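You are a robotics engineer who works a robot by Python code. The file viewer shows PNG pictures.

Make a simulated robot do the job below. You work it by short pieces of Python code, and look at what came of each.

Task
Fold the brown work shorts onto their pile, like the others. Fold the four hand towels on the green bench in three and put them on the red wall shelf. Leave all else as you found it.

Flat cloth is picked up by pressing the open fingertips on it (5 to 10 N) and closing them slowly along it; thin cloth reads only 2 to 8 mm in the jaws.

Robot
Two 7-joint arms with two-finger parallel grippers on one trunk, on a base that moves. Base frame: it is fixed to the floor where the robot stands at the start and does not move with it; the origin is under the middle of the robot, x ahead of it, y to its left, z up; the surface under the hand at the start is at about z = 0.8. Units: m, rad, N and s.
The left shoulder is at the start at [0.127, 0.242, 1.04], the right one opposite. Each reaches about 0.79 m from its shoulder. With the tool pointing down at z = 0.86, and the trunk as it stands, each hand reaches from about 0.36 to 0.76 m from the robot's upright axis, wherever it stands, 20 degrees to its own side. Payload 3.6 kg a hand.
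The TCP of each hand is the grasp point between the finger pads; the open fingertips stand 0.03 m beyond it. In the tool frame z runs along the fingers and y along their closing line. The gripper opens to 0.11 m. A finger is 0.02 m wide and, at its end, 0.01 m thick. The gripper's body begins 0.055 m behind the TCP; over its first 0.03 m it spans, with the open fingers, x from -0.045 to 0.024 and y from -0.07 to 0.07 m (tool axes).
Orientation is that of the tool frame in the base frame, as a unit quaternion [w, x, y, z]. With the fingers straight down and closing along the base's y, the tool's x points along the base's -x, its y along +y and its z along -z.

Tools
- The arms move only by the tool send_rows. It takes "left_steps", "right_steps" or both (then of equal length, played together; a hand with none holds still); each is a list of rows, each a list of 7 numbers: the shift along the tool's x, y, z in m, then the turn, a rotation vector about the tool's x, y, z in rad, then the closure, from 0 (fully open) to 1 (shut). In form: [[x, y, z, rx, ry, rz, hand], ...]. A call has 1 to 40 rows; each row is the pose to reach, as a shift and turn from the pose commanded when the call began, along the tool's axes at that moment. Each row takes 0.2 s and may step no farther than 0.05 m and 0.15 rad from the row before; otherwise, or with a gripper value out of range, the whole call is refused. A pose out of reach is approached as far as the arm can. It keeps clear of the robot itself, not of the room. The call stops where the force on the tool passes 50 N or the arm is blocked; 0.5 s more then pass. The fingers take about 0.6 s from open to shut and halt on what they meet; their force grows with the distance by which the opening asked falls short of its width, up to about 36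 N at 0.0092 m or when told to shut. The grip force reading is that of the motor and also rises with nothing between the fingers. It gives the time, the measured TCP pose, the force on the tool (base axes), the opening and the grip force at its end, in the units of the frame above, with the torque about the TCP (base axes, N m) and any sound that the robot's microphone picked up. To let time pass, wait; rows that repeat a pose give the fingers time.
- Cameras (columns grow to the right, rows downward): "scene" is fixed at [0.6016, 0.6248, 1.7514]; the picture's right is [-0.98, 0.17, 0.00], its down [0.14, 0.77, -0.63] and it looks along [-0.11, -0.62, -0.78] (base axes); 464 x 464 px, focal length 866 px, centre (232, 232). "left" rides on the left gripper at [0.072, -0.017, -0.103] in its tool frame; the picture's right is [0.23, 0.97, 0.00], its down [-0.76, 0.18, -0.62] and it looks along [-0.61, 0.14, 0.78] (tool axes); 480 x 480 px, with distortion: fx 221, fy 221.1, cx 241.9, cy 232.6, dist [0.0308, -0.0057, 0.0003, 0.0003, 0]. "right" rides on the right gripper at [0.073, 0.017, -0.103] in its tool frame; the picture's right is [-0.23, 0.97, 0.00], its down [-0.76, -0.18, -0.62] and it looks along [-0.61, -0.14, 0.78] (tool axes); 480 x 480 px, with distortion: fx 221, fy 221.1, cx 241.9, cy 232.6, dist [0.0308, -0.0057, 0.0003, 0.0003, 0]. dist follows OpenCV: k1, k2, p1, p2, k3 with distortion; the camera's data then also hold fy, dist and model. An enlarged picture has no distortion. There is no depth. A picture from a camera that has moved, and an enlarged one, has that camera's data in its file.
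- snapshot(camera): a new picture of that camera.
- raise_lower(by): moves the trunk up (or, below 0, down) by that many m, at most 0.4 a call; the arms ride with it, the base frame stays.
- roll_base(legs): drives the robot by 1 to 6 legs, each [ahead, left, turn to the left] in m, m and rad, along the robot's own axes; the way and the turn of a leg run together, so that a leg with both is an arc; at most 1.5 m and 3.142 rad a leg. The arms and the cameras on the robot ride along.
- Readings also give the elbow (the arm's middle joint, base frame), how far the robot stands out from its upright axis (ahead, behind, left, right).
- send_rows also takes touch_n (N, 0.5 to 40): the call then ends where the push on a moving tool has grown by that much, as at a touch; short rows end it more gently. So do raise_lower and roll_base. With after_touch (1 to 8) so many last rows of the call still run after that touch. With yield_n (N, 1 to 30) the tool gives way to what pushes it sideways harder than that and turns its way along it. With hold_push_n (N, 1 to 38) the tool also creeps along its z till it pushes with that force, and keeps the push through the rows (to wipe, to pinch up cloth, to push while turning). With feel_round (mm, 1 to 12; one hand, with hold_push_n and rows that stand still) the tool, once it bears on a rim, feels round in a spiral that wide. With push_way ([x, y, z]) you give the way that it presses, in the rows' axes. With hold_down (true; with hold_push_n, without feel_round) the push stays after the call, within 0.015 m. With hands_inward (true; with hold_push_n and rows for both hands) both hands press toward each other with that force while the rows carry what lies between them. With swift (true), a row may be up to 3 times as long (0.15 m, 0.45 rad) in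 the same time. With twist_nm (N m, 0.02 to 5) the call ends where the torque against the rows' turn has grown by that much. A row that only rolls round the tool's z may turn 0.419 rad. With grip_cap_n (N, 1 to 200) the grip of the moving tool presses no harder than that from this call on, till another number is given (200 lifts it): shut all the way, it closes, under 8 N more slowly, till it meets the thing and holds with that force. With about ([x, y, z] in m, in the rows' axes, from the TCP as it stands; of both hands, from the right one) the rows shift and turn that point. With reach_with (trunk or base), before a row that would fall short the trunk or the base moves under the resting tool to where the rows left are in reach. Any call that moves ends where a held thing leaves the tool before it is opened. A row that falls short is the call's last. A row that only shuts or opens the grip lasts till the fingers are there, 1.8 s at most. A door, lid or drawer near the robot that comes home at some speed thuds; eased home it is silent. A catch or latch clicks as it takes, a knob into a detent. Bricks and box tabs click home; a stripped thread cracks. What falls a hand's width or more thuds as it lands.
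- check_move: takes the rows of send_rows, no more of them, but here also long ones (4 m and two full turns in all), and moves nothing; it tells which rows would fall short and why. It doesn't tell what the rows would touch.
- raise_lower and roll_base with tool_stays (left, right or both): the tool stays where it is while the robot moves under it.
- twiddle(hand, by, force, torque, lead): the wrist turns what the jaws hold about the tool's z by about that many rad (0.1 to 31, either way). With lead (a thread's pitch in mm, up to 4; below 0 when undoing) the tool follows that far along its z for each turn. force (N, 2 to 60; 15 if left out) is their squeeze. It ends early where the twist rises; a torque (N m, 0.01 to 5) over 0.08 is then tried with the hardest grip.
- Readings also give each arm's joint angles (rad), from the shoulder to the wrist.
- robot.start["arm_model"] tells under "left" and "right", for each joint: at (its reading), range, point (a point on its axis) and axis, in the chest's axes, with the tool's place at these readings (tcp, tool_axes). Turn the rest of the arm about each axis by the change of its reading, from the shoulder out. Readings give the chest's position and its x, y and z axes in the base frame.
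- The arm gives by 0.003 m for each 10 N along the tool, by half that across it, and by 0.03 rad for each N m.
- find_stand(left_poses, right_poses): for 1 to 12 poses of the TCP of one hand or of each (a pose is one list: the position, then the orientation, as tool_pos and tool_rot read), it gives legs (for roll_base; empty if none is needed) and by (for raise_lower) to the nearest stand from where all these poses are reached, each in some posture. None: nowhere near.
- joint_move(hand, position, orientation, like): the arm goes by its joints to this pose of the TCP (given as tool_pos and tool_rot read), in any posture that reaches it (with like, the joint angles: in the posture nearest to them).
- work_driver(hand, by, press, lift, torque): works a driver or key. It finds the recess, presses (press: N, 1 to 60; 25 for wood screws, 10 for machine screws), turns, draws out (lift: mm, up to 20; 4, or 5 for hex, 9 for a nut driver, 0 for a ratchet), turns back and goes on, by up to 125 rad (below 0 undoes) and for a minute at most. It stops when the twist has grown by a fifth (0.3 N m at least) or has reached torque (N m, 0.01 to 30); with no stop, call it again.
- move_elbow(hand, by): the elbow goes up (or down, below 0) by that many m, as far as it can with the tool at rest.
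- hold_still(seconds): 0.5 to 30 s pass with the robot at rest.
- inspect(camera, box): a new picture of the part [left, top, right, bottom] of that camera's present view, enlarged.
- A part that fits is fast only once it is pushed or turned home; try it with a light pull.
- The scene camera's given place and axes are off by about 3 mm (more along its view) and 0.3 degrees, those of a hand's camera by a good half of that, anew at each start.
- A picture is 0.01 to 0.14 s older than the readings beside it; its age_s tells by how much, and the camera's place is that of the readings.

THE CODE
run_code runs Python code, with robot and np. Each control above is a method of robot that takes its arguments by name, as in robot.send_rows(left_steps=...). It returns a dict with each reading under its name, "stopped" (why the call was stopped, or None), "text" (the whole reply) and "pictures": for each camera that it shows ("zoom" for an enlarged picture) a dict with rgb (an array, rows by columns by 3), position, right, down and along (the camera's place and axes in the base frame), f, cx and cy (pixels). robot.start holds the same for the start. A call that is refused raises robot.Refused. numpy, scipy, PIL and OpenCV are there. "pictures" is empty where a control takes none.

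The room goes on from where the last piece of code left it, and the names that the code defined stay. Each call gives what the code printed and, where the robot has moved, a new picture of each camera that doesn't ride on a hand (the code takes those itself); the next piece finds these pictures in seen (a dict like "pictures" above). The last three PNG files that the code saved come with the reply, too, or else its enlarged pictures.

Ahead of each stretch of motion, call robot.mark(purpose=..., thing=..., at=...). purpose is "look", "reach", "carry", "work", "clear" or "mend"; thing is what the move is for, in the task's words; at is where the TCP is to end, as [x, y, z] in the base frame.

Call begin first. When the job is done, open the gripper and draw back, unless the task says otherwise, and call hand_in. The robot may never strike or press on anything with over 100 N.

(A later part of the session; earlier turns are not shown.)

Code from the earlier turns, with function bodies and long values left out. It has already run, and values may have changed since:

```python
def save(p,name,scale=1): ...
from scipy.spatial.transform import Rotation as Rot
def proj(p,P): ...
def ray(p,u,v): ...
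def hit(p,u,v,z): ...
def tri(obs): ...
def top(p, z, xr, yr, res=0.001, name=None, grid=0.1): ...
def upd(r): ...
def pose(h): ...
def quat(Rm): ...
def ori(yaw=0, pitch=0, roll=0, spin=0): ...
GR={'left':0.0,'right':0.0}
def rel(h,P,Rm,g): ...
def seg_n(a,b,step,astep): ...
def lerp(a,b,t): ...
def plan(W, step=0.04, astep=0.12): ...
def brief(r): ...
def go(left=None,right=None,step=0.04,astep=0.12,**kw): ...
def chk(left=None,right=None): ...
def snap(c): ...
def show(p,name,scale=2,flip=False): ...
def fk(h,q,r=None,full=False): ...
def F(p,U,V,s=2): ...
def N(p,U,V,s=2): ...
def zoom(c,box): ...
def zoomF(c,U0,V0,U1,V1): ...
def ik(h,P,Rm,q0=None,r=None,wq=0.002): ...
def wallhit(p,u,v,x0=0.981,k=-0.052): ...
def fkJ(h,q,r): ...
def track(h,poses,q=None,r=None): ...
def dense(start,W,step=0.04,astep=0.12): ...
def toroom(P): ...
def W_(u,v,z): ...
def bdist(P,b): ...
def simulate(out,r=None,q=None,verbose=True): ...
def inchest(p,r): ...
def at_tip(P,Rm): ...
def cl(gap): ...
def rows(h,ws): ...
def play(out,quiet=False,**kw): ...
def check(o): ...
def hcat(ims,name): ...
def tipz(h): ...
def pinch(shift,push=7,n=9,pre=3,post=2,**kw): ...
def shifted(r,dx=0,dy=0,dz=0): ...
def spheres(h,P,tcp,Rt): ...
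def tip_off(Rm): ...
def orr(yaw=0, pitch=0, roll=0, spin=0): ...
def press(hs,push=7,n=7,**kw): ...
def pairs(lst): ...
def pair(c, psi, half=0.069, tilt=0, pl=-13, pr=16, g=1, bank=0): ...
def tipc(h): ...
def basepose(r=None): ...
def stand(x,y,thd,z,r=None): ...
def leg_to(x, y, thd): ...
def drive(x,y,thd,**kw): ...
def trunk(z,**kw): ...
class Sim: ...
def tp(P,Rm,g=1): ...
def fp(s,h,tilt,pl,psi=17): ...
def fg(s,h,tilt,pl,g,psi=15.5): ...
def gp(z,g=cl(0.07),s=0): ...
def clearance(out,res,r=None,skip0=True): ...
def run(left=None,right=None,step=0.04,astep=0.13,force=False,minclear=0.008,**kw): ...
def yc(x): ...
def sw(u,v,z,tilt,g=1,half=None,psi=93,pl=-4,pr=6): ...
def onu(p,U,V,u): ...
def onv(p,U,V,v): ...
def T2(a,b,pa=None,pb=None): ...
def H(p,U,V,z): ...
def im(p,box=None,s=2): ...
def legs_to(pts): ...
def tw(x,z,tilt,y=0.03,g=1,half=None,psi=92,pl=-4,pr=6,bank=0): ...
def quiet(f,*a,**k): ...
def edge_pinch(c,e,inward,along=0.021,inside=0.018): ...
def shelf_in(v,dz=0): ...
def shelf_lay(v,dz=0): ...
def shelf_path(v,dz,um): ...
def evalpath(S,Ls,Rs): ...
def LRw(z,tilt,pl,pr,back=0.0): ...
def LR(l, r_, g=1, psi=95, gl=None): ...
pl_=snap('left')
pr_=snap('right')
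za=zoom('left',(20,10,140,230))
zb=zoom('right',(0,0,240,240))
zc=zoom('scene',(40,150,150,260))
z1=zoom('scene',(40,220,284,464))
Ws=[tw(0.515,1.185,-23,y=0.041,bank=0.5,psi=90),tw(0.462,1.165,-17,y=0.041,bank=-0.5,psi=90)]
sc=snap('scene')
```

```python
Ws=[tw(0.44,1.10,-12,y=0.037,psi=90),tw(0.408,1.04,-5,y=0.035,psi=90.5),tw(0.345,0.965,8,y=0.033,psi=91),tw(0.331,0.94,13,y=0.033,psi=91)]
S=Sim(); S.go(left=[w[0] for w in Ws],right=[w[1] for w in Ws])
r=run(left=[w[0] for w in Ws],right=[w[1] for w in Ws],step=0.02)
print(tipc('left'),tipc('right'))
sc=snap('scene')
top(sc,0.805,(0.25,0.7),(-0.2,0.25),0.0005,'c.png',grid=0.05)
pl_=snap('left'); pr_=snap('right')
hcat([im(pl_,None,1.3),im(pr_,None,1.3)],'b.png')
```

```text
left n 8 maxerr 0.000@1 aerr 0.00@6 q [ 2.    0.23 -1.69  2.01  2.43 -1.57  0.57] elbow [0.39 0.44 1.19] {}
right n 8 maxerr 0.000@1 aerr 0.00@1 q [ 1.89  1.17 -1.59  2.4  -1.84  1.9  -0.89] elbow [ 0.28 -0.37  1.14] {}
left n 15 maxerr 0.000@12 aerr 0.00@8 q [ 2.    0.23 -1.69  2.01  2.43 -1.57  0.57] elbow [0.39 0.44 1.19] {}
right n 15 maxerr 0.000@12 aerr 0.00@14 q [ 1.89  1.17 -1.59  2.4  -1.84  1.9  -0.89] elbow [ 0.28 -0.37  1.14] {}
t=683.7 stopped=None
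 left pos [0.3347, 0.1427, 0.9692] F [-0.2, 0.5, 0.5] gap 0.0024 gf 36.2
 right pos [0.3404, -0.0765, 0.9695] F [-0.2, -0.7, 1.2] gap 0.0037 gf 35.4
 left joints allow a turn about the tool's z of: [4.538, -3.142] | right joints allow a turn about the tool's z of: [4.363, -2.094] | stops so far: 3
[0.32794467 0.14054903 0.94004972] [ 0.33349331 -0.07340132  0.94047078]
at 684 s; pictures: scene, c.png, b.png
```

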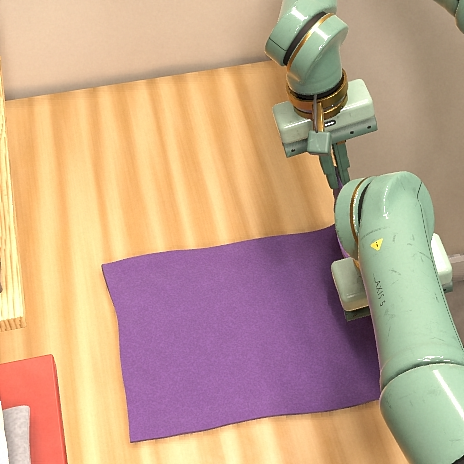

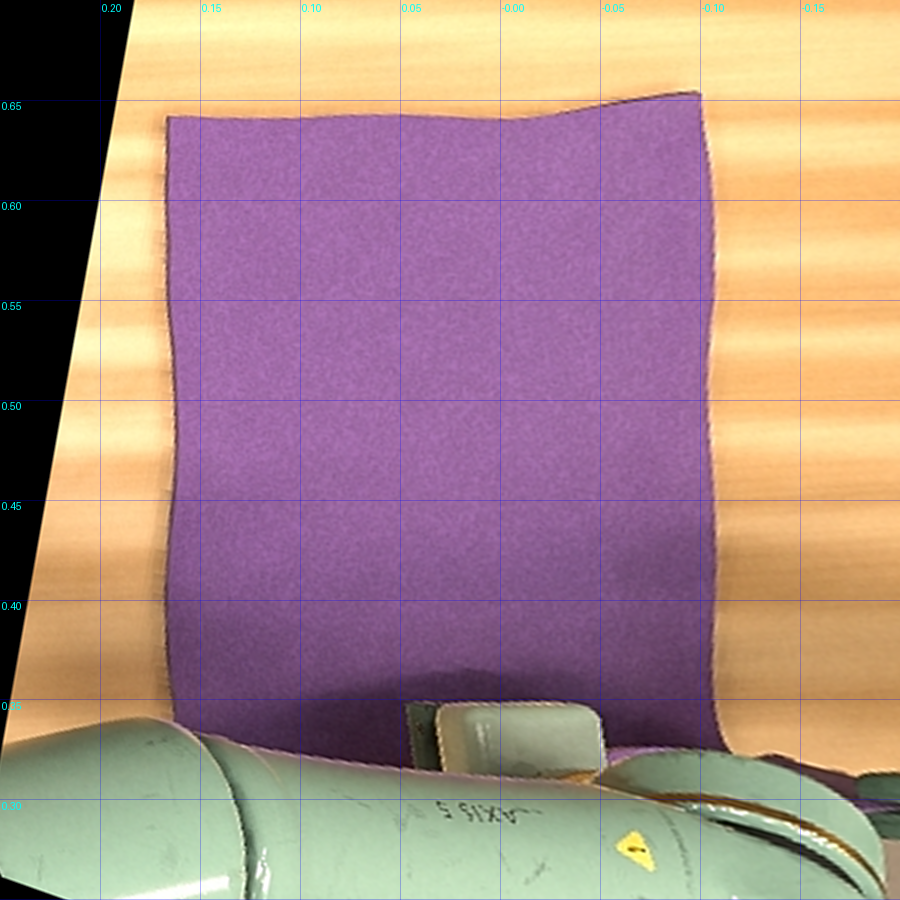

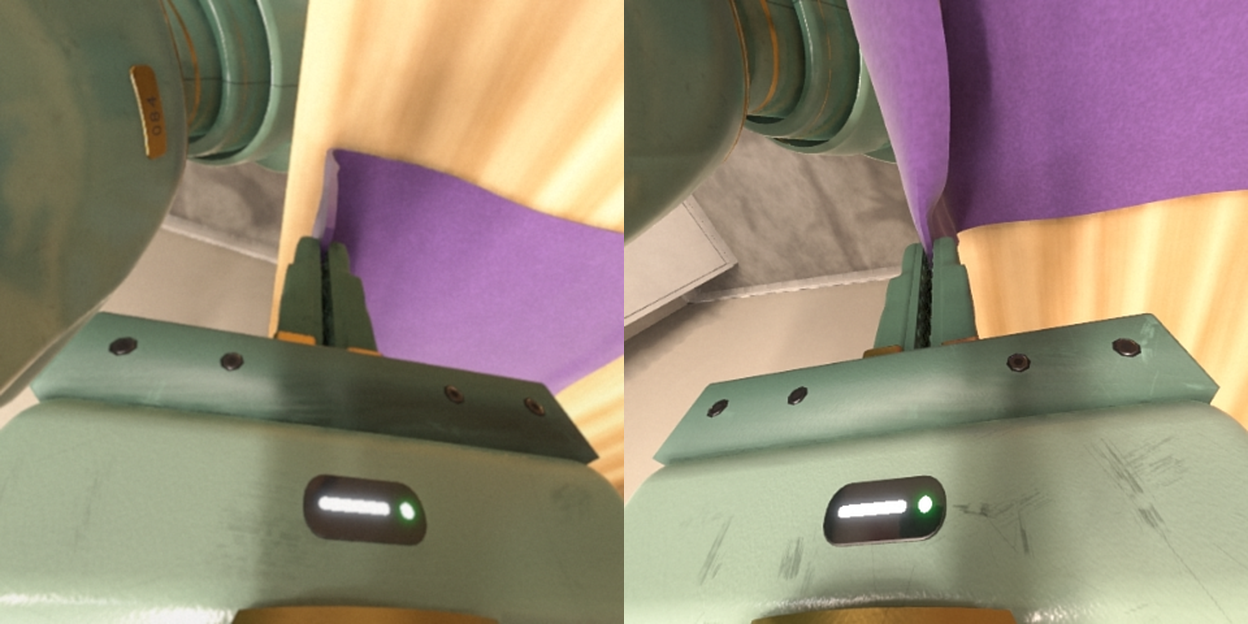

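```python
robot.mark(purpose='work',thing='purple hand towel',at=[0.465,0.03,0.857])
yL,yR=0.141,-0.081
Ws=[LR((0.362,yL,0.933,14),(0.366,yR+0.001,0.933,10),psi=91),
    LR((0.408,yL,0.906,21),(0.412,yR,0.906,6),psi=91),
    LR((0.440,yL,0.868,29),(0.444,yR,0.868,2),psi=91),
    LR((0.452,yL,0.846,33),(0.458,yR,0.846,0),psi=91)]
r=run(left=[w[0] for w in Ws],right=[w[1] for w in Ws],step=0.02)
print(tipc('left'),tipc('right'))
sc=snap('scene')
top(sc,0.81,(0.25,0.7),(-0.2,0.25),0.0005,'c.png',grid=0.05)
pl_=snap('left'); pr_=snap('right')
hcat([im(pl_,(60,0,420,300),1.8),im(pr_,(60,0,420,300),1.8)],'b.png')
z1=zoom('scene',(160,190,300,330)); show(z1,'a.png',2)
```

```text
left n 10 maxerr 0.000@7 aerr 0.00@7 q [ 1.69  0.03 -1.78  1.09  2.75 -1.95  0.06] elbow [0.4  0.38 1.09] {}
right n 10 maxerr 0.000@9 aerr 0.00@9 q [ 1.68  1.05 -1.67  2.09 -2.13  1.6  -0.97] elbow [ 0.3  -0.35  1.11] {}
t=686.6 stopped=None
 left pos [0.469, 0.1432, 0.8703] F [-0.2, -1.9, 0.3] gap 0.0024 gf 36.2
 right pos [0.4588, -0.0838, 0.8759] F [-0.2, 1.5, 1.0] gap 0.0037 gf 36.2
 left joints allow a turn about the tool's z of: [3.665, -2.967] | right joints allow a turn about the tool's z of: [4.538, -2.094] | stops so far: 3
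[0.4526839  0.1405597  0.84526375] [ 0.45876891 -0.08066444  0.84606433]
at 687 s; pictures: scene, c.png, b.png, a.png
```

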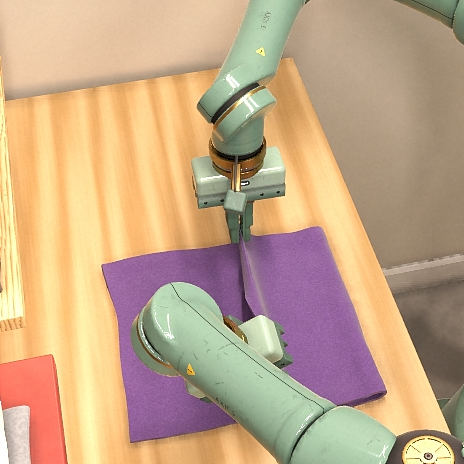

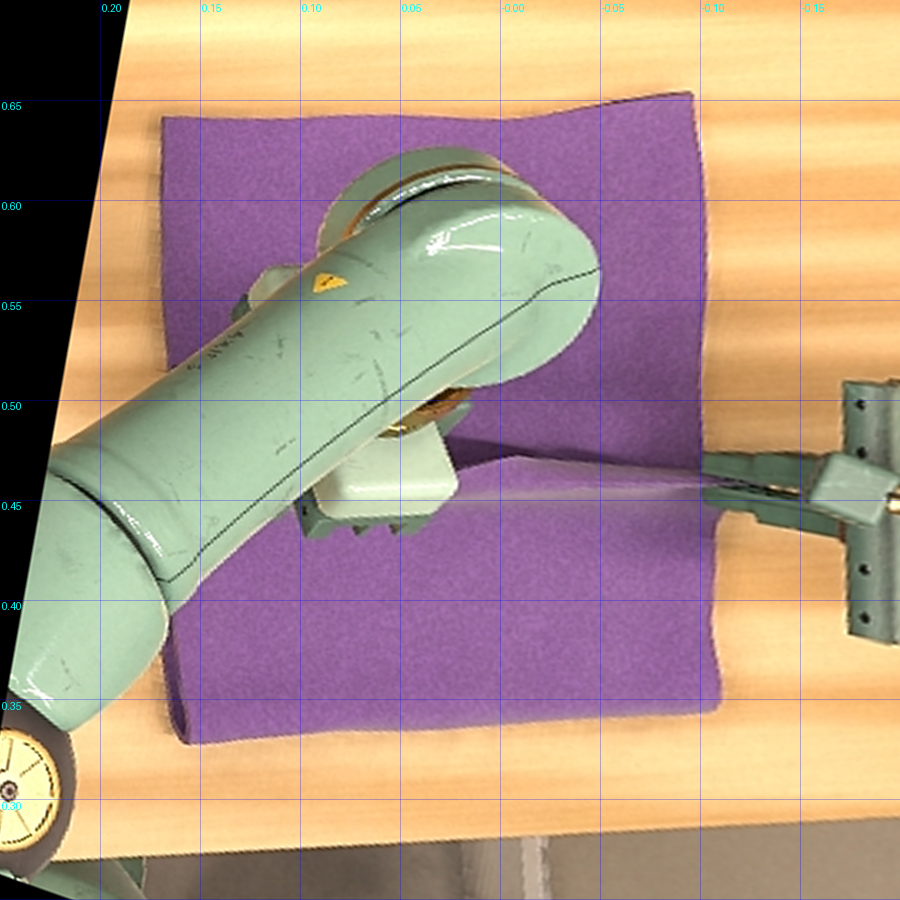

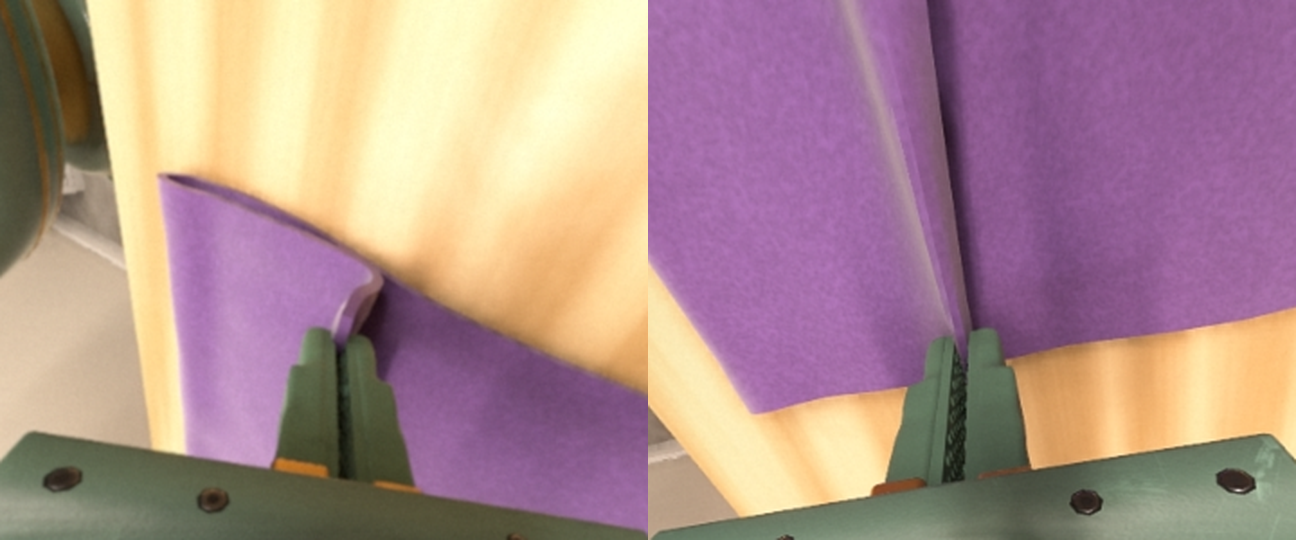

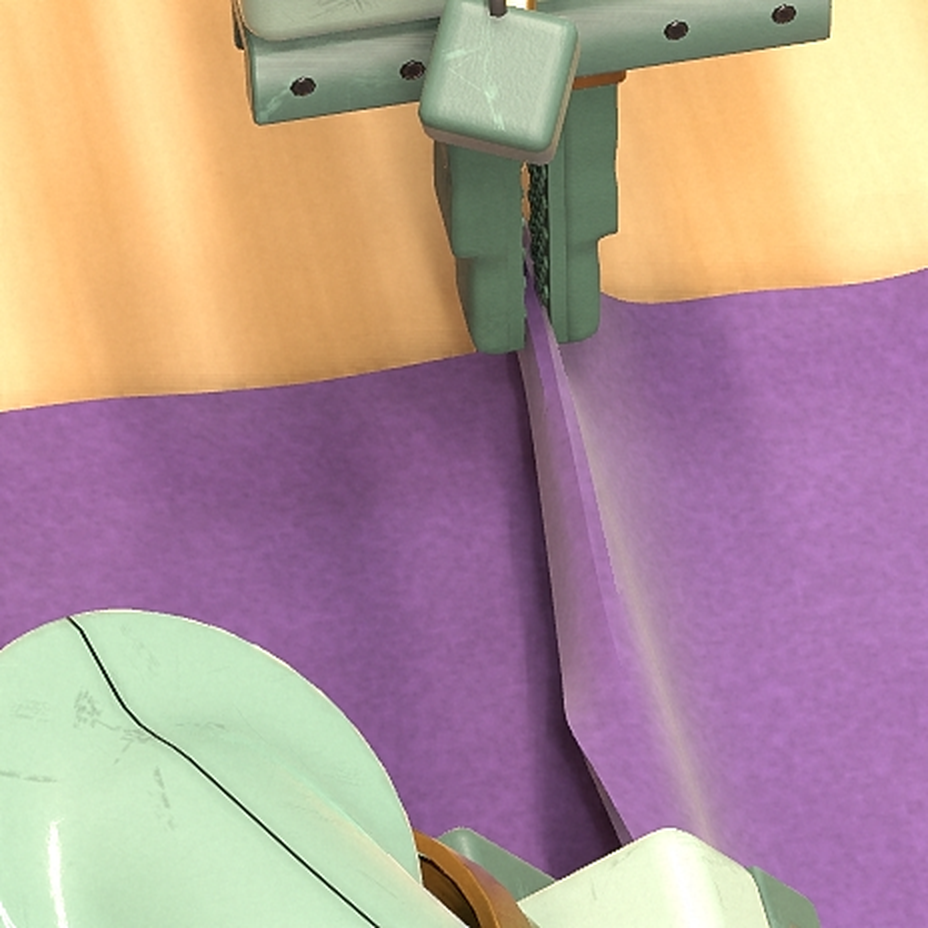

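```python
z1=zoom('right',(190,110,280,220)); z2=zoom('right',(150,0,290,140)); z3=zoom('scene',(220,215,270,265)); hcat([im(z1,None,1),im(z2,None,1),im(z3,None,1)],'a.png')
```

```text
at 687 s; pictures: a.png
```

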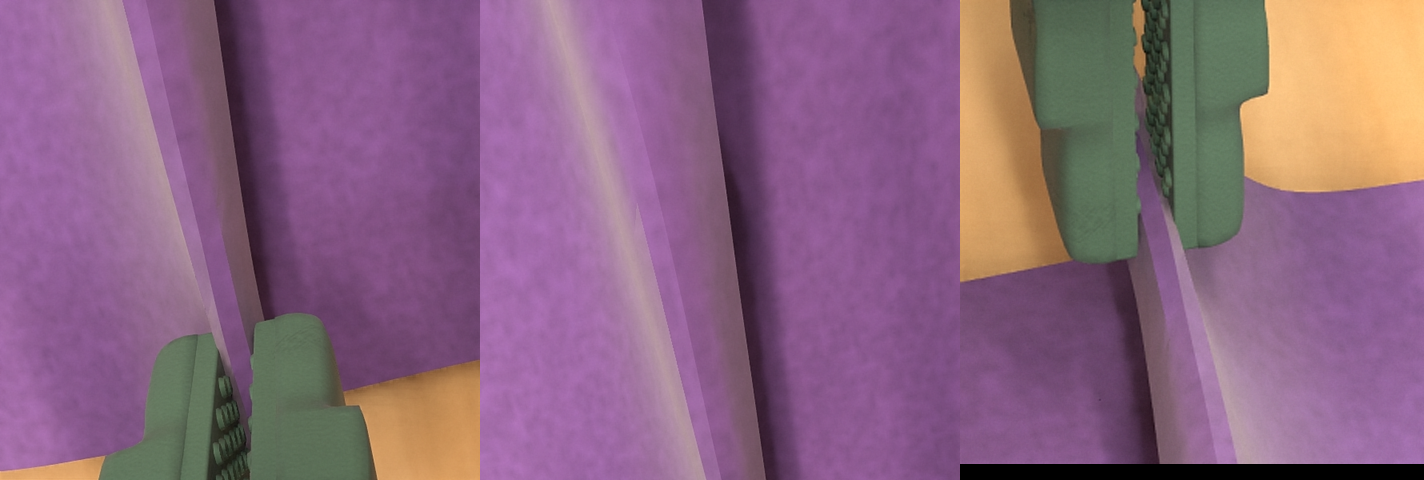

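```python
Ws=[LR((0.458,yL,0.835,35),(0.474,yR+0.001,0.836,-6),psi=91),
    LR((0.465,yL,0.828,38),(0.477,yR+0.001,0.821,-8),psi=91)]
r=run(left=[w[0] for w in Ws],right=[w[1] for w in Ws],step=0.02,quiet=True)
robot.mark(purpose='clear',thing='purple hand towel',at=[0.635,0.03,0.895])
Ws=[LR((0.468,yL,0.828,38),(0.480,yR+0.001,0.821,-8),g=0.85,psi=91),
    LR((0.490,yL,0.828,33),(0.482,yR+0.001,0.826,-8),g=0.74,psi=91),
    LR((0.514,yL,0.84,22),(0.492,yR+0.001,0.85,-6),g=0.68,psi=91)]
g=cl(0.035)
hov=(tp([0.628,0.146,0.864],orr(90,-8,-2,180),g),tp([0.637,-0.08,0.864],orr(96,6,-2,180),g))
Ws.append(hov)
r=run(left=[w[0] for w in Ws],right=[w[1] for w in Ws],step=0.025)
print(tipc('left'),tipc('right'))
sc=snap('scene')
top(sc,0.81,(0.25,0.7),(-0.2,0.25),0.0005,'c.png',grid=0.05)
pl_=snap('left'); pr_=snap('right')
hcat([im(pl_,(0,0,480,300),1.5),im(pr_,(0,0,480,300),1.5)],'b.png')
hcat([top(pl_,0.805,(0.54,0.72),(0.05,0.23),0.0003,grid=0.02),top(pr_,0.805,(0.54,0.72),(-0.15,0.03),0.0003,grid=0.02)],'a.png')
```

```text
left n 2 maxerr 0.000@1 aerr 0.00@1 q [ 1.57 -0.07 -1.67  0.81  2.79 -2.19  0.08] elbow [0.39 0.35 1.06] {}
right n 2 maxerr 0.000@0 aerr 0.00@0 q [ 1.63  1.06 -1.71  2.11 -2.27  1.46 -0.86] elbow [ 0.3  -0.35  1.1 ] {}
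left n 10 maxerr 0.000@0 aerr 0.00@0 q [ 1.71 -0.04 -1.61  0.8   2.12 -1.64 -0.3 ] elbow [0.4  0.36 1.1 ] {'wood': (0.048, 'wrist', 9)}
right n 10 maxerr 0.000@1 aerr 0.00@1 q [ 1.76  0.65 -1.69  1.24 -1.95  1.62 -1.53] elbow [ 0.39 -0.25  1.12] {}
t=689.9 stopped=None
 left pos [0.6275, 0.1498, 0.8932] F [-0.5, 0.1, 0.5] gap 0.0354 gf 0.1
 right pos [0.6358, -0.0845, 0.8943] F [-0.2, -0.9, 1.0] gap 0.0347 gf 0.0
 left joints allow a turn about the tool's z of: [2.793, -3.491] | right joints allow a turn about the tool's z of: [4.887, -1.396] | stops so far: 3
[0.62837119 0.14560512 0.86350751] [ 0.63661557 -0.08136107  0.86447582]
at 690 s; pictures: scene, c.png, b.png, a.png
```

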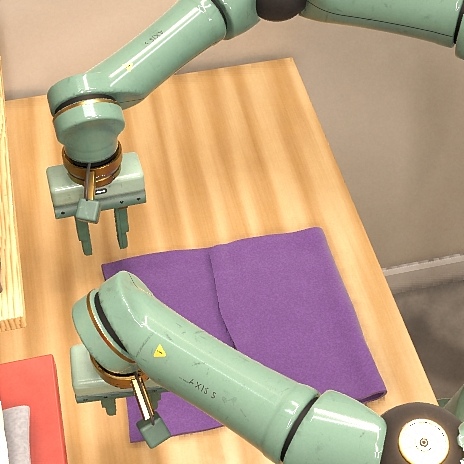

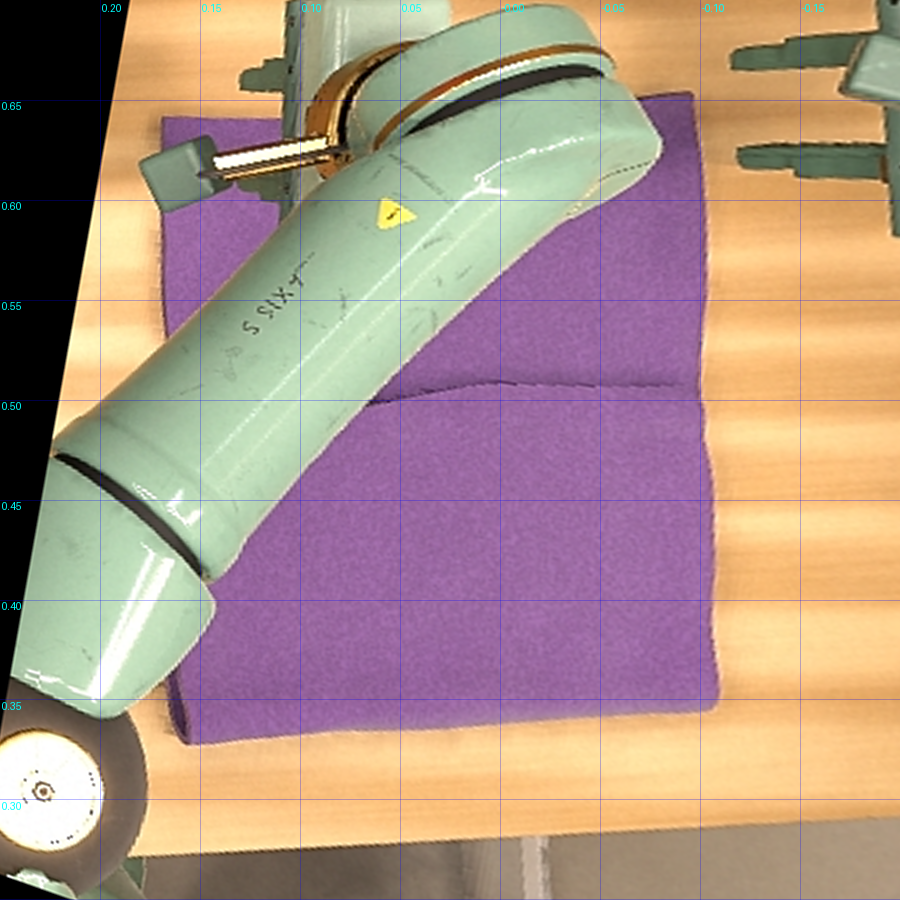

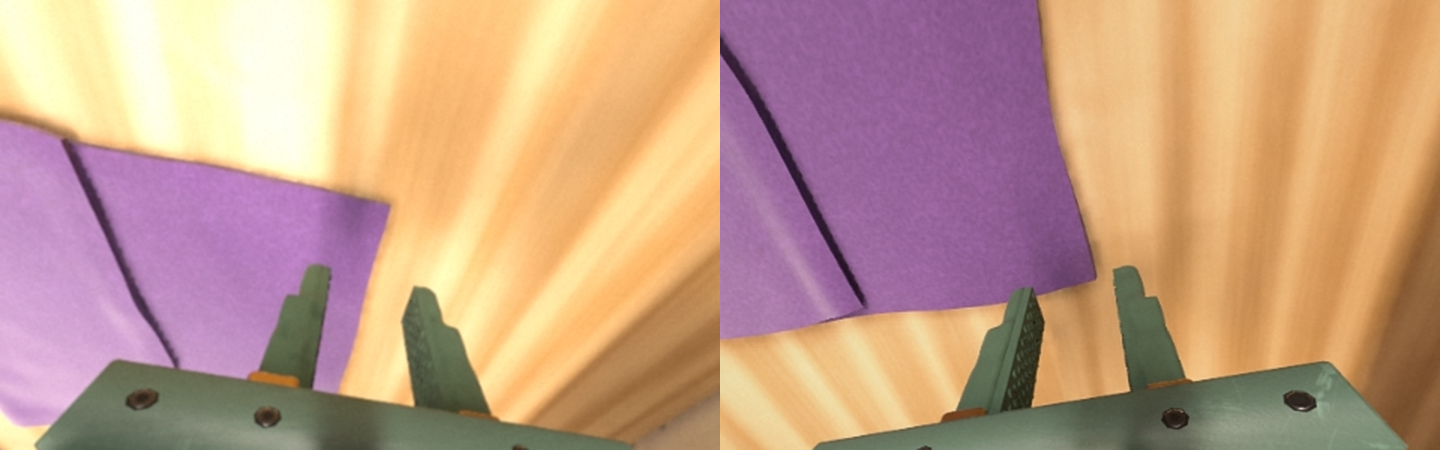

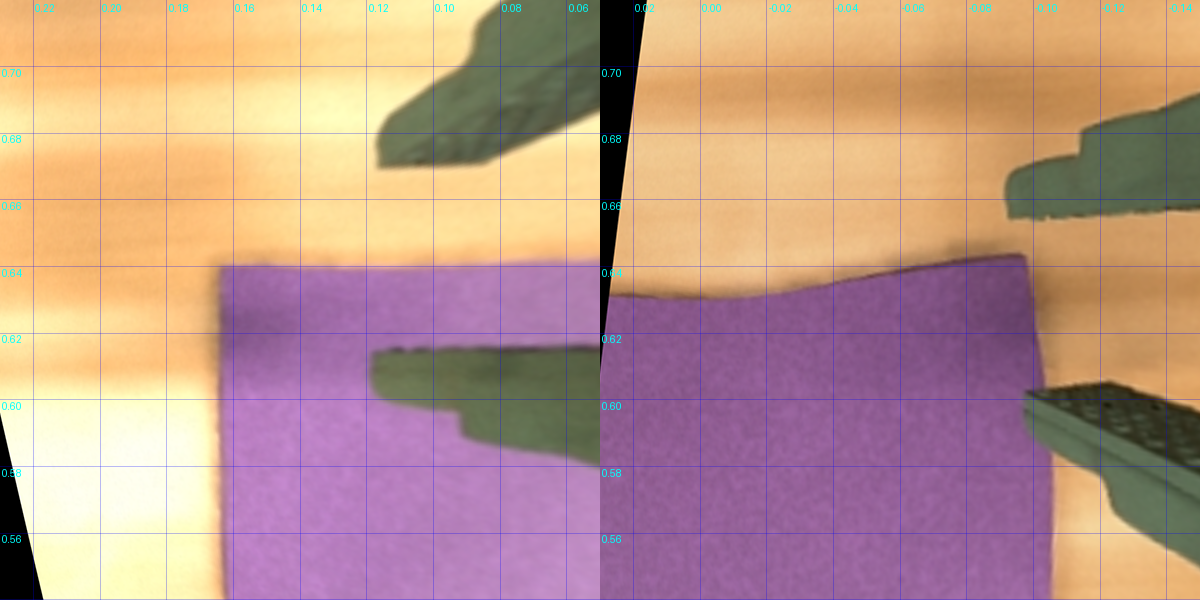

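```python
robot.mark(purpose='reach',thing='purple hand towel',at=[0.632,0.033,0.84])
g=cl(0.039)
c=(tp([0.6285,0.143,0.812],orr(90,-9,4,180),g),tp([0.6365,-0.0765,0.812],orr(97,6,4,180),g))
m=(tp([0.6285,0.144,0.835],orr(90,-9,2,180),g),tp([0.6365,-0.078,0.835],orr(97,6,2,180),g))
r=run(left=[m[0],c[0]],right=[m[1],c[1]],step=0.02,quiet=True)
r=press(['left','right'],7,5)
print(tipc('left'),tipc('right'))
pl_=snap('left'); pr_=snap('right')
hcat([im(pl_,(140,100,340,280),3),im(pr_,(140,100,340,280),3)],'a.png')
```

```text
left n 4 maxerr 0.000@3 aerr 0.00@3 q [ 1.58 -0.26 -1.44  0.29  2.04 -1.71 -0.56] elbow [0.38 0.29 1.07] {}
right n 4 maxerr 0.000@3 aerr 0.00@3 q [ 1.67  0.54 -1.71  1.03 -1.92  1.64 -1.66] elbow [ 0.4  -0.22  1.09] {}
t=693.3 stopped=None
 left pos [0.63, 0.1471, 0.8352] F [0.9, 0.2, 5.9] gap 0.0394 gf 0.1
 right pos [0.6384, -0.0784, 0.8357] F [-0.3, -0.8, 2.3] gap 0.0388 gf 0.1
 left_mean force: [0.23, 0.38, 3.09] | right_mean force: [-0.14, -0.55, 1.54] | left joints allow a turn about the tool's z of: [2.443, -3.665] | right joints allow a turn about the tool's z of: [4.887, -1.396] | stops so far: 3
[0.62798578 0.14260959 0.80560643] [ 0.63610789 -0.07556847  0.80592201]
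at 693 s; pictures: scene, a.png
```

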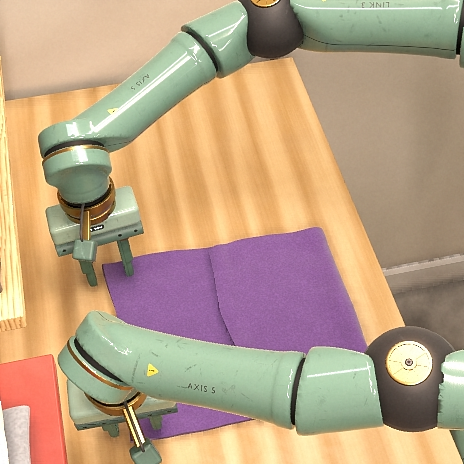

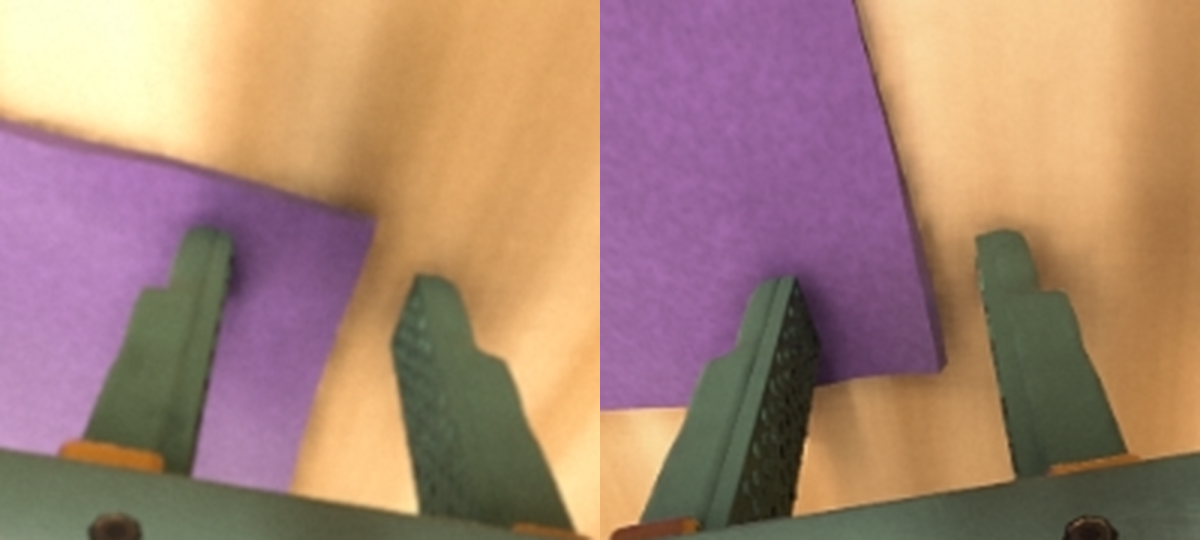

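```python
nl=np.array([-1.,0,0]); nr=np.array([np.cos(np.radians(187)),np.sin(np.radians(187)),0])
r=pinch({'left':0.0125*nl,'right':0.0125*nr},push=7,pre=2,n=8)
print(tipc('left'),tipc('right'))
pl_=snap('left'); pr_=snap('right')
hcat([im(pl_,(140,100,340,280),3),im(pr_,(140,100,340,280),3)],'a.png')
```

```text
t=694.6 stopped=None
 left pos [0.6275, 0.1465, 0.8353] F [-0.2, 0.3, 8.2] gap 0.0245 gf 0.0
 right pos [0.6342, -0.0789, 0.8351] F [1.6, -0.5, 6.6] gap 0.0245 gf 0.1
 left hand out of reach, approached as far as the arm can: row 5 (row 5: joint 2, 4 at its end (1 is at the shoulder); short by 0.002 m and 0.0 rad) | left joints allow a turn about the tool's z of: [2.269, 0.0] | right joints allow a turn about the tool's z of: [4.887, -1.396] | stops so far: 3
[0.62531704 0.14200989 0.80571836] [ 0.63190789 -0.07606847  0.80532201]
at 695 s; pictures: scene, a.png
```

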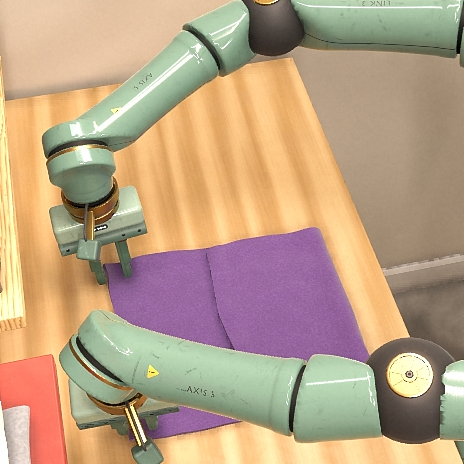

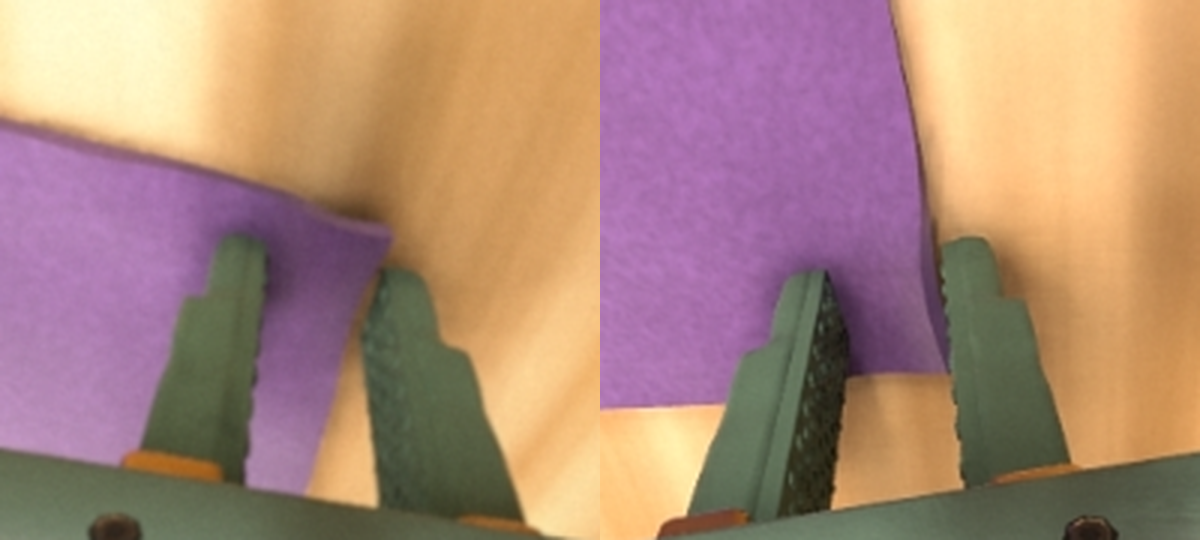

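```python
for h in ('left','right'): GR[h]=cl(0.0245)
def pinch2(shift,dtilt,n=6,post=2,push=7):
    out={}
    for h,s in shift.items():
        p,Rm=pose(h); t=tipc(h); g0=GR[h]; s=np.asarray(s,float); L=[]
        for i in range(n):
            f=(i+1)/n; R2=Rot.from_euler('y',dtilt[h]*min(1,2*f),degrees=True)*Rm
            L.append(tp(t+s*f,R2,g0+(1-g0)*f))
        out[h]=L+[L[-1]]*post
    return out
o=pinch2({'left':0.0095*nl,'right':0.0085*nr},{'left':-2.5,'right':0})
print([np.round(w[1].apply([0,0,1]),3) for w in o['left']][:4]); simulate(o)
r=play(o,hold_push_n=6)
print(tipc('left'),tipc('right'))
pl_=snap('left'); pr_=snap('right')
hcat([im(pl_,(140,100,340,280),3),im(pr_,(140,100,340,280),3)],'a.png')
```

```text
[array([-0.058, -0.15 , -0.987]), array([-0.044, -0.15 , -0.988]), array([-0.03 , -0.15 , -0.988]), array([-0.03 , -0.15 , -0.988])]
left n 8 maxerr 0.000@0 aerr 0.00@0 q [ 1.54 -0.1  -1.47  0.67  1.97 -1.67 -0.36] elbow [0.39 0.34 1.06] {}
right n 8 maxerr 0.000@1 aerr 0.00@1 q [ 1.65  0.58 -1.71  1.12 -1.93  1.61 -1.6 ] elbow [ 0.39 -0.23  1.09] {}
t=696.6 stopped=None
 left pos [0.6164, 0.1462, 0.8362] F [0.7, 0.9, 7.2] gap 0.0041 gf 35.6
 right pos [0.6247, -0.081, 0.8399] F [-1.5, -1.7, 8.7] gap 0.0031 gf 36.2
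 left_mean force: [0.64, 0.5, 5.67] | right_mean force: [-1.15, -1.61, 9.66] | left joints allow a turn about the tool's z of: [2.618, -3.491] | right joints allow a turn about the tool's z of: [4.887, -1.396] | stops so far: 3
[0.61568726 0.14167252 0.80655217] [ 0.62223467 -0.07809134  0.81014329]
at 697 s; pictures: scene, a.png
```

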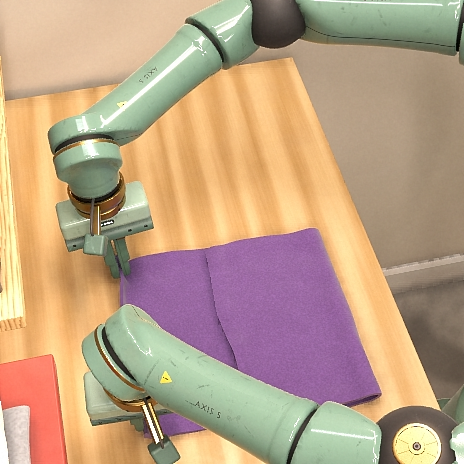

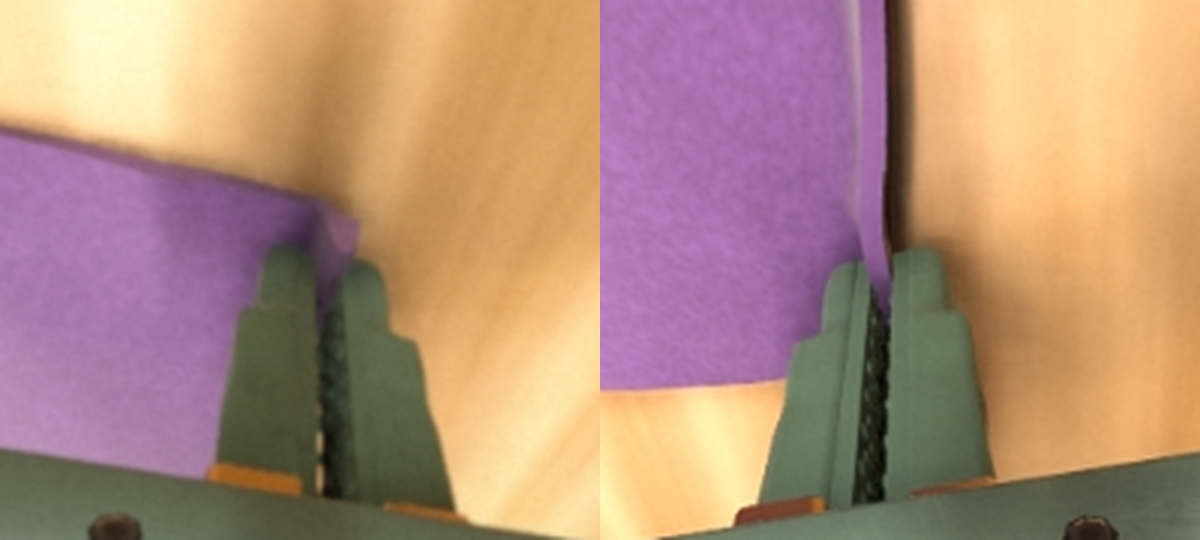

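```python
robot.mark(purpose='work',thing='purple hand towel',at=[0.385,0.03,0.86])
def LR2(l,r_,g=1,psi=93,pl=-4):
    return tp(l[:3],orr(psi,pl,l[3],180),g),tp(r_[:3],orr(psi,6,r_[3],180),g)
yL,yR=0.1415,-0.079
Ws=[LR2((0.604,yL,0.838,0),(0.612,yR,0.838,1),pl=-8),LR2((0.572,yL,0.874,-8),(0.586,yR,0.87,-8),pl=-6),LR2((0.537,yL,0.886,-14),(0.556,yR,0.881,-14),psi=94)]
r=run(left=[w[0] for w in Ws],right=[w[1] for w in Ws],step=0.02,quiet=True)
b,_=basepose()
r=drive(b[0]-0.123,b[1],np.degrees(b[2]))
assert not r['stopped']
print(tipc('left'),tipc('right'))
yL,yR=0.141,-0.081
Ws=[LR2((0.398,yL,0.862,-20),(0.421,yR,0.858,-20),psi=95),LR2((0.385,yL,0.834,-25),(0.409,yR,0.834,-25),psi=95)]
r=run(left=[w[0] for w in Ws],right=[w[1] for w in Ws],step=0.02)
print(tipc('left'),tipc('right'))
sc=snap('scene')
top(sc,0.815,(0.25,0.6),(-0.2,0.25),0.0005,'c.png',grid=0.05)
pl_=snap('left'); pr_=snap('right')
hcat([im(pl_,(60,0,420,300),1.8),im(pr_,(60,0,420,300),1.8)],'b.png')
```

```text
left n 7 maxerr 0.000@2 aerr 0.00@0 q [ 1.74  0.18 -1.61  1.6   1.82 -1.7   0.4 ] elbow [0.39 0.43 1.11] {}
right n 7 maxerr 0.000@2 aerr 0.00@2 q [ 1.75  0.97 -1.65  1.91 -2.18  1.49 -1.07] elbow [ 0.32 -0.33  1.12] {}
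base [-0.119  0.138] 3.0 z 1.1309 stopped None []
[0.41387743 0.14147884 0.88326648] [ 0.4329081  -0.0787328   0.87744898]
left n 4 maxerr 0.000@0 aerr 0.00@1 q [ 1.64  0.2  -1.74  1.82  1.46 -1.69  0.68] elbow [0.27 0.43 1.08] {}
right n 4 maxerr 0.000@3 aerr 0.00@3 q [ 1.59  1.09 -1.69  2.12 -2.5   1.27 -0.8 ] elbow [ 0.17 -0.35  1.09] {}
t=701.9 stopped=None
 left pos [0.3729, 0.1418, 0.861] F [-0.3, -0.8, 0.5] gap 0.0037 gf 35.9
 right pos [0.397, -0.0853, 0.861] F [-0.2, 0.1, 1.5] gap 0.0027 gf 35.8
 left joints allow a turn about the tool's z of: [3.665, -2.269] | right joints allow a turn about the tool's z of: [4.189, -2.618] | stops so far: 3
[0.38560865 0.1408522  0.83384136] [ 0.40927963 -0.081133    0.83394733]
at 702 s; pictures: scene, c.png, b.png
```

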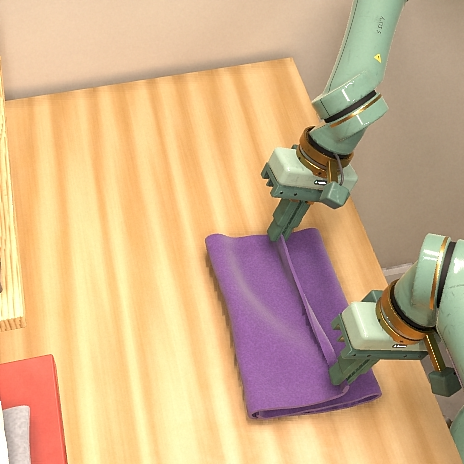

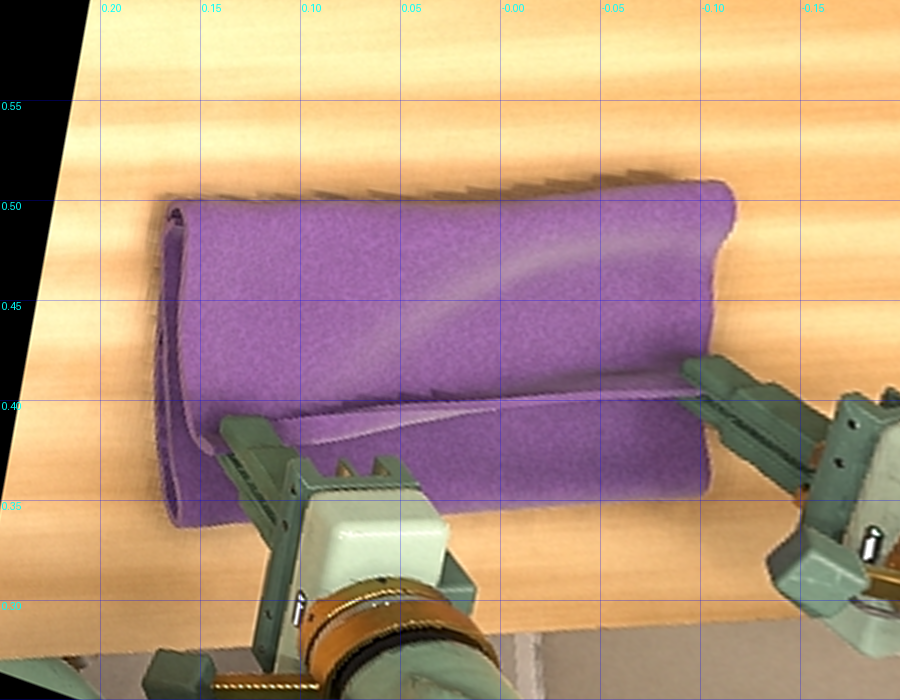

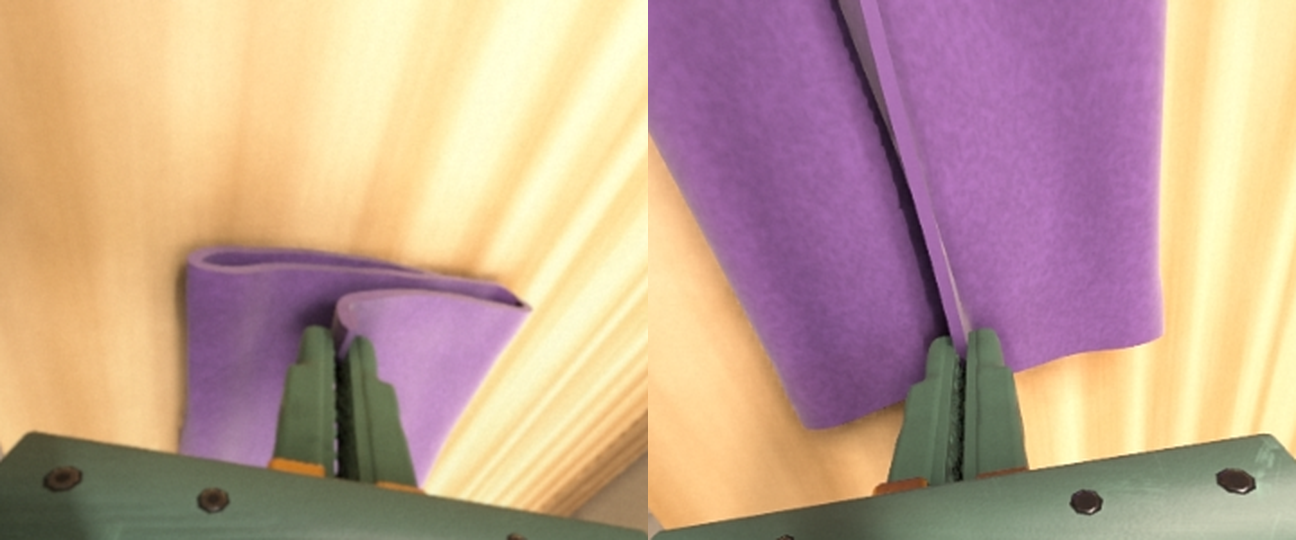

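```python
z1=zoom('scene',(190,215,330,355)); z2=zoom('scene',(235,315,375,455)); hcat([im(z1,None,1.5),im(z2,None,1.5)],'a.png')
z3=zoom('left',(190,120,370,260)); show(z3,'b.png',1.5)
```

```text
at 702 s; pictures: a.png, b.png
```

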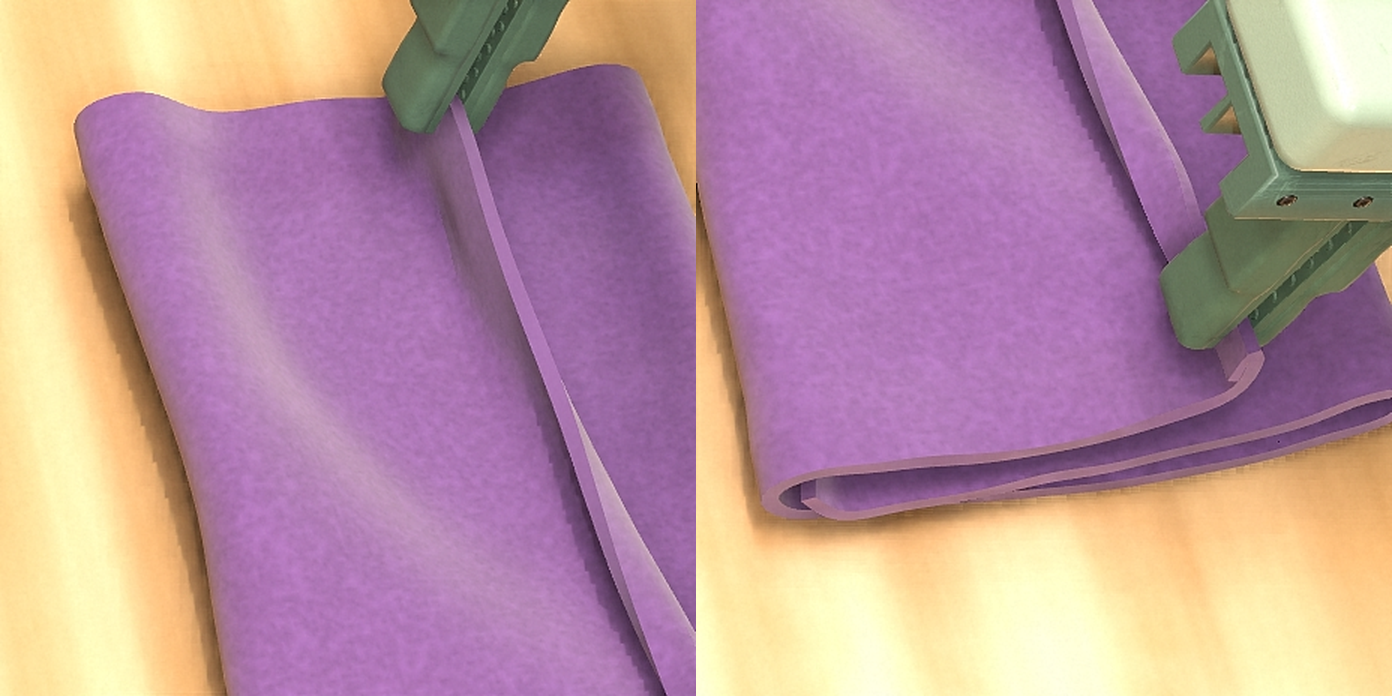

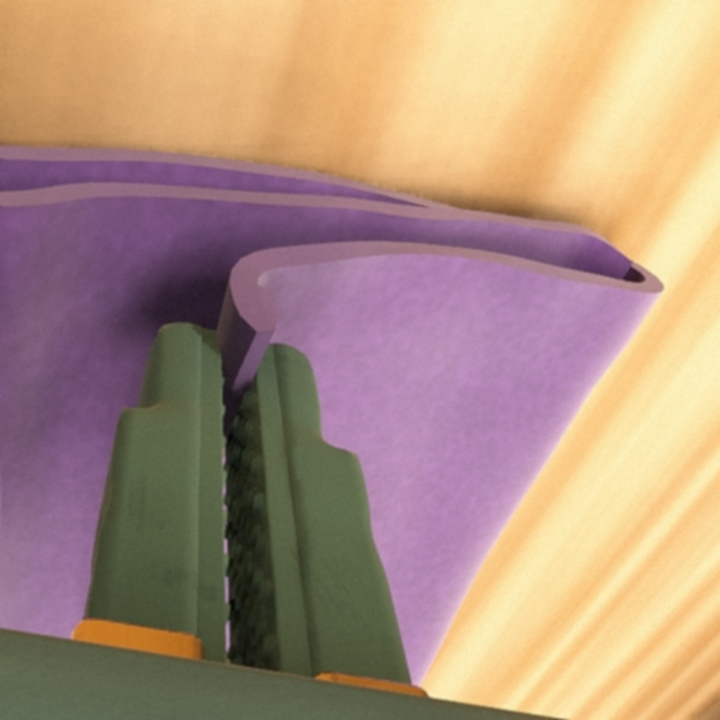

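```python
robot.mark(purpose='clear',thing='purple hand towel',at=[0.365,0.03,0.905])
xl,xr=0.384,0.409
Ws=[LR2((xl-0.003,yL,0.832,-27),(xr-0.003,yR,0.832,-27),psi=95,g=0.82),
    LR2((xl-0.024,yL,0.833,-27),(xr-0.024,yR,0.835,-27),psi=95,g=0.68),
    LR2((xl-0.046,yL,0.846,-24),(xr-0.046,yR,0.848,-24),psi=95,g=0.6),
    tw(0.366,0.878,-12,y=0.03,half=0.102,g=cl(0.066),psi=93.5)]
r=run(left=[w[0] for w in Ws],right=[w[1] for w in Ws],step=0.02)
print(tipc('left'),tipc('right'))
sc=snap('scene')
top(sc,0.815,(0.25,0.6),(-0.2,0.25),0.0005,'c.png',grid=0.05)
pl_=snap('left'); pr_=snap('right')
hcat([top(pl_,0.815,(0.29,0.53),(0.0,0.24),0.0004,grid=0.02),top(pr_,0.815,(0.29,0.53),(-0.16,0.08),0.0004,grid=0.02)],'b.png')
z1=zoom('scene',(190,215,400,425)); show(z1,'a.png',2)
```

```text
left n 8 maxerr 0.000@2 aerr 0.00@2 q [ 1.73  0.19 -1.63  1.77  1.84 -1.74  0.57] elbow [0.27 0.43 1.11] {}
right n 8 maxerr 0.000@2 aerr 0.00@2 q [ 1.73  1.05 -1.64  2.14 -2.24  1.55 -0.93] elbow [ 0.18 -0.35  1.12] {}
 arms (0.054, 'box', 'cam', 7)
t=704.9 stopped=None
 left pos [0.3524, 0.134, 0.9056] F [-0.4, -0.1, 0.5] gap 0.066 gf 0.1
 right pos [0.3659, -0.0757, 0.9071] F [-0.2, -0.5, 1.0] gap 0.066 gf 0.0
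 left joints allow a turn about the tool's z of: [3.665, -3.142] | right joints allow a turn about the tool's z of: [4.363, -2.269] | stops so far: 3
[0.3587758  0.13223674 0.87633842] [ 0.37192254 -0.07202349  0.8779416 ]
at 705 s; pictures: scene, c.png, b.png, a.png
```

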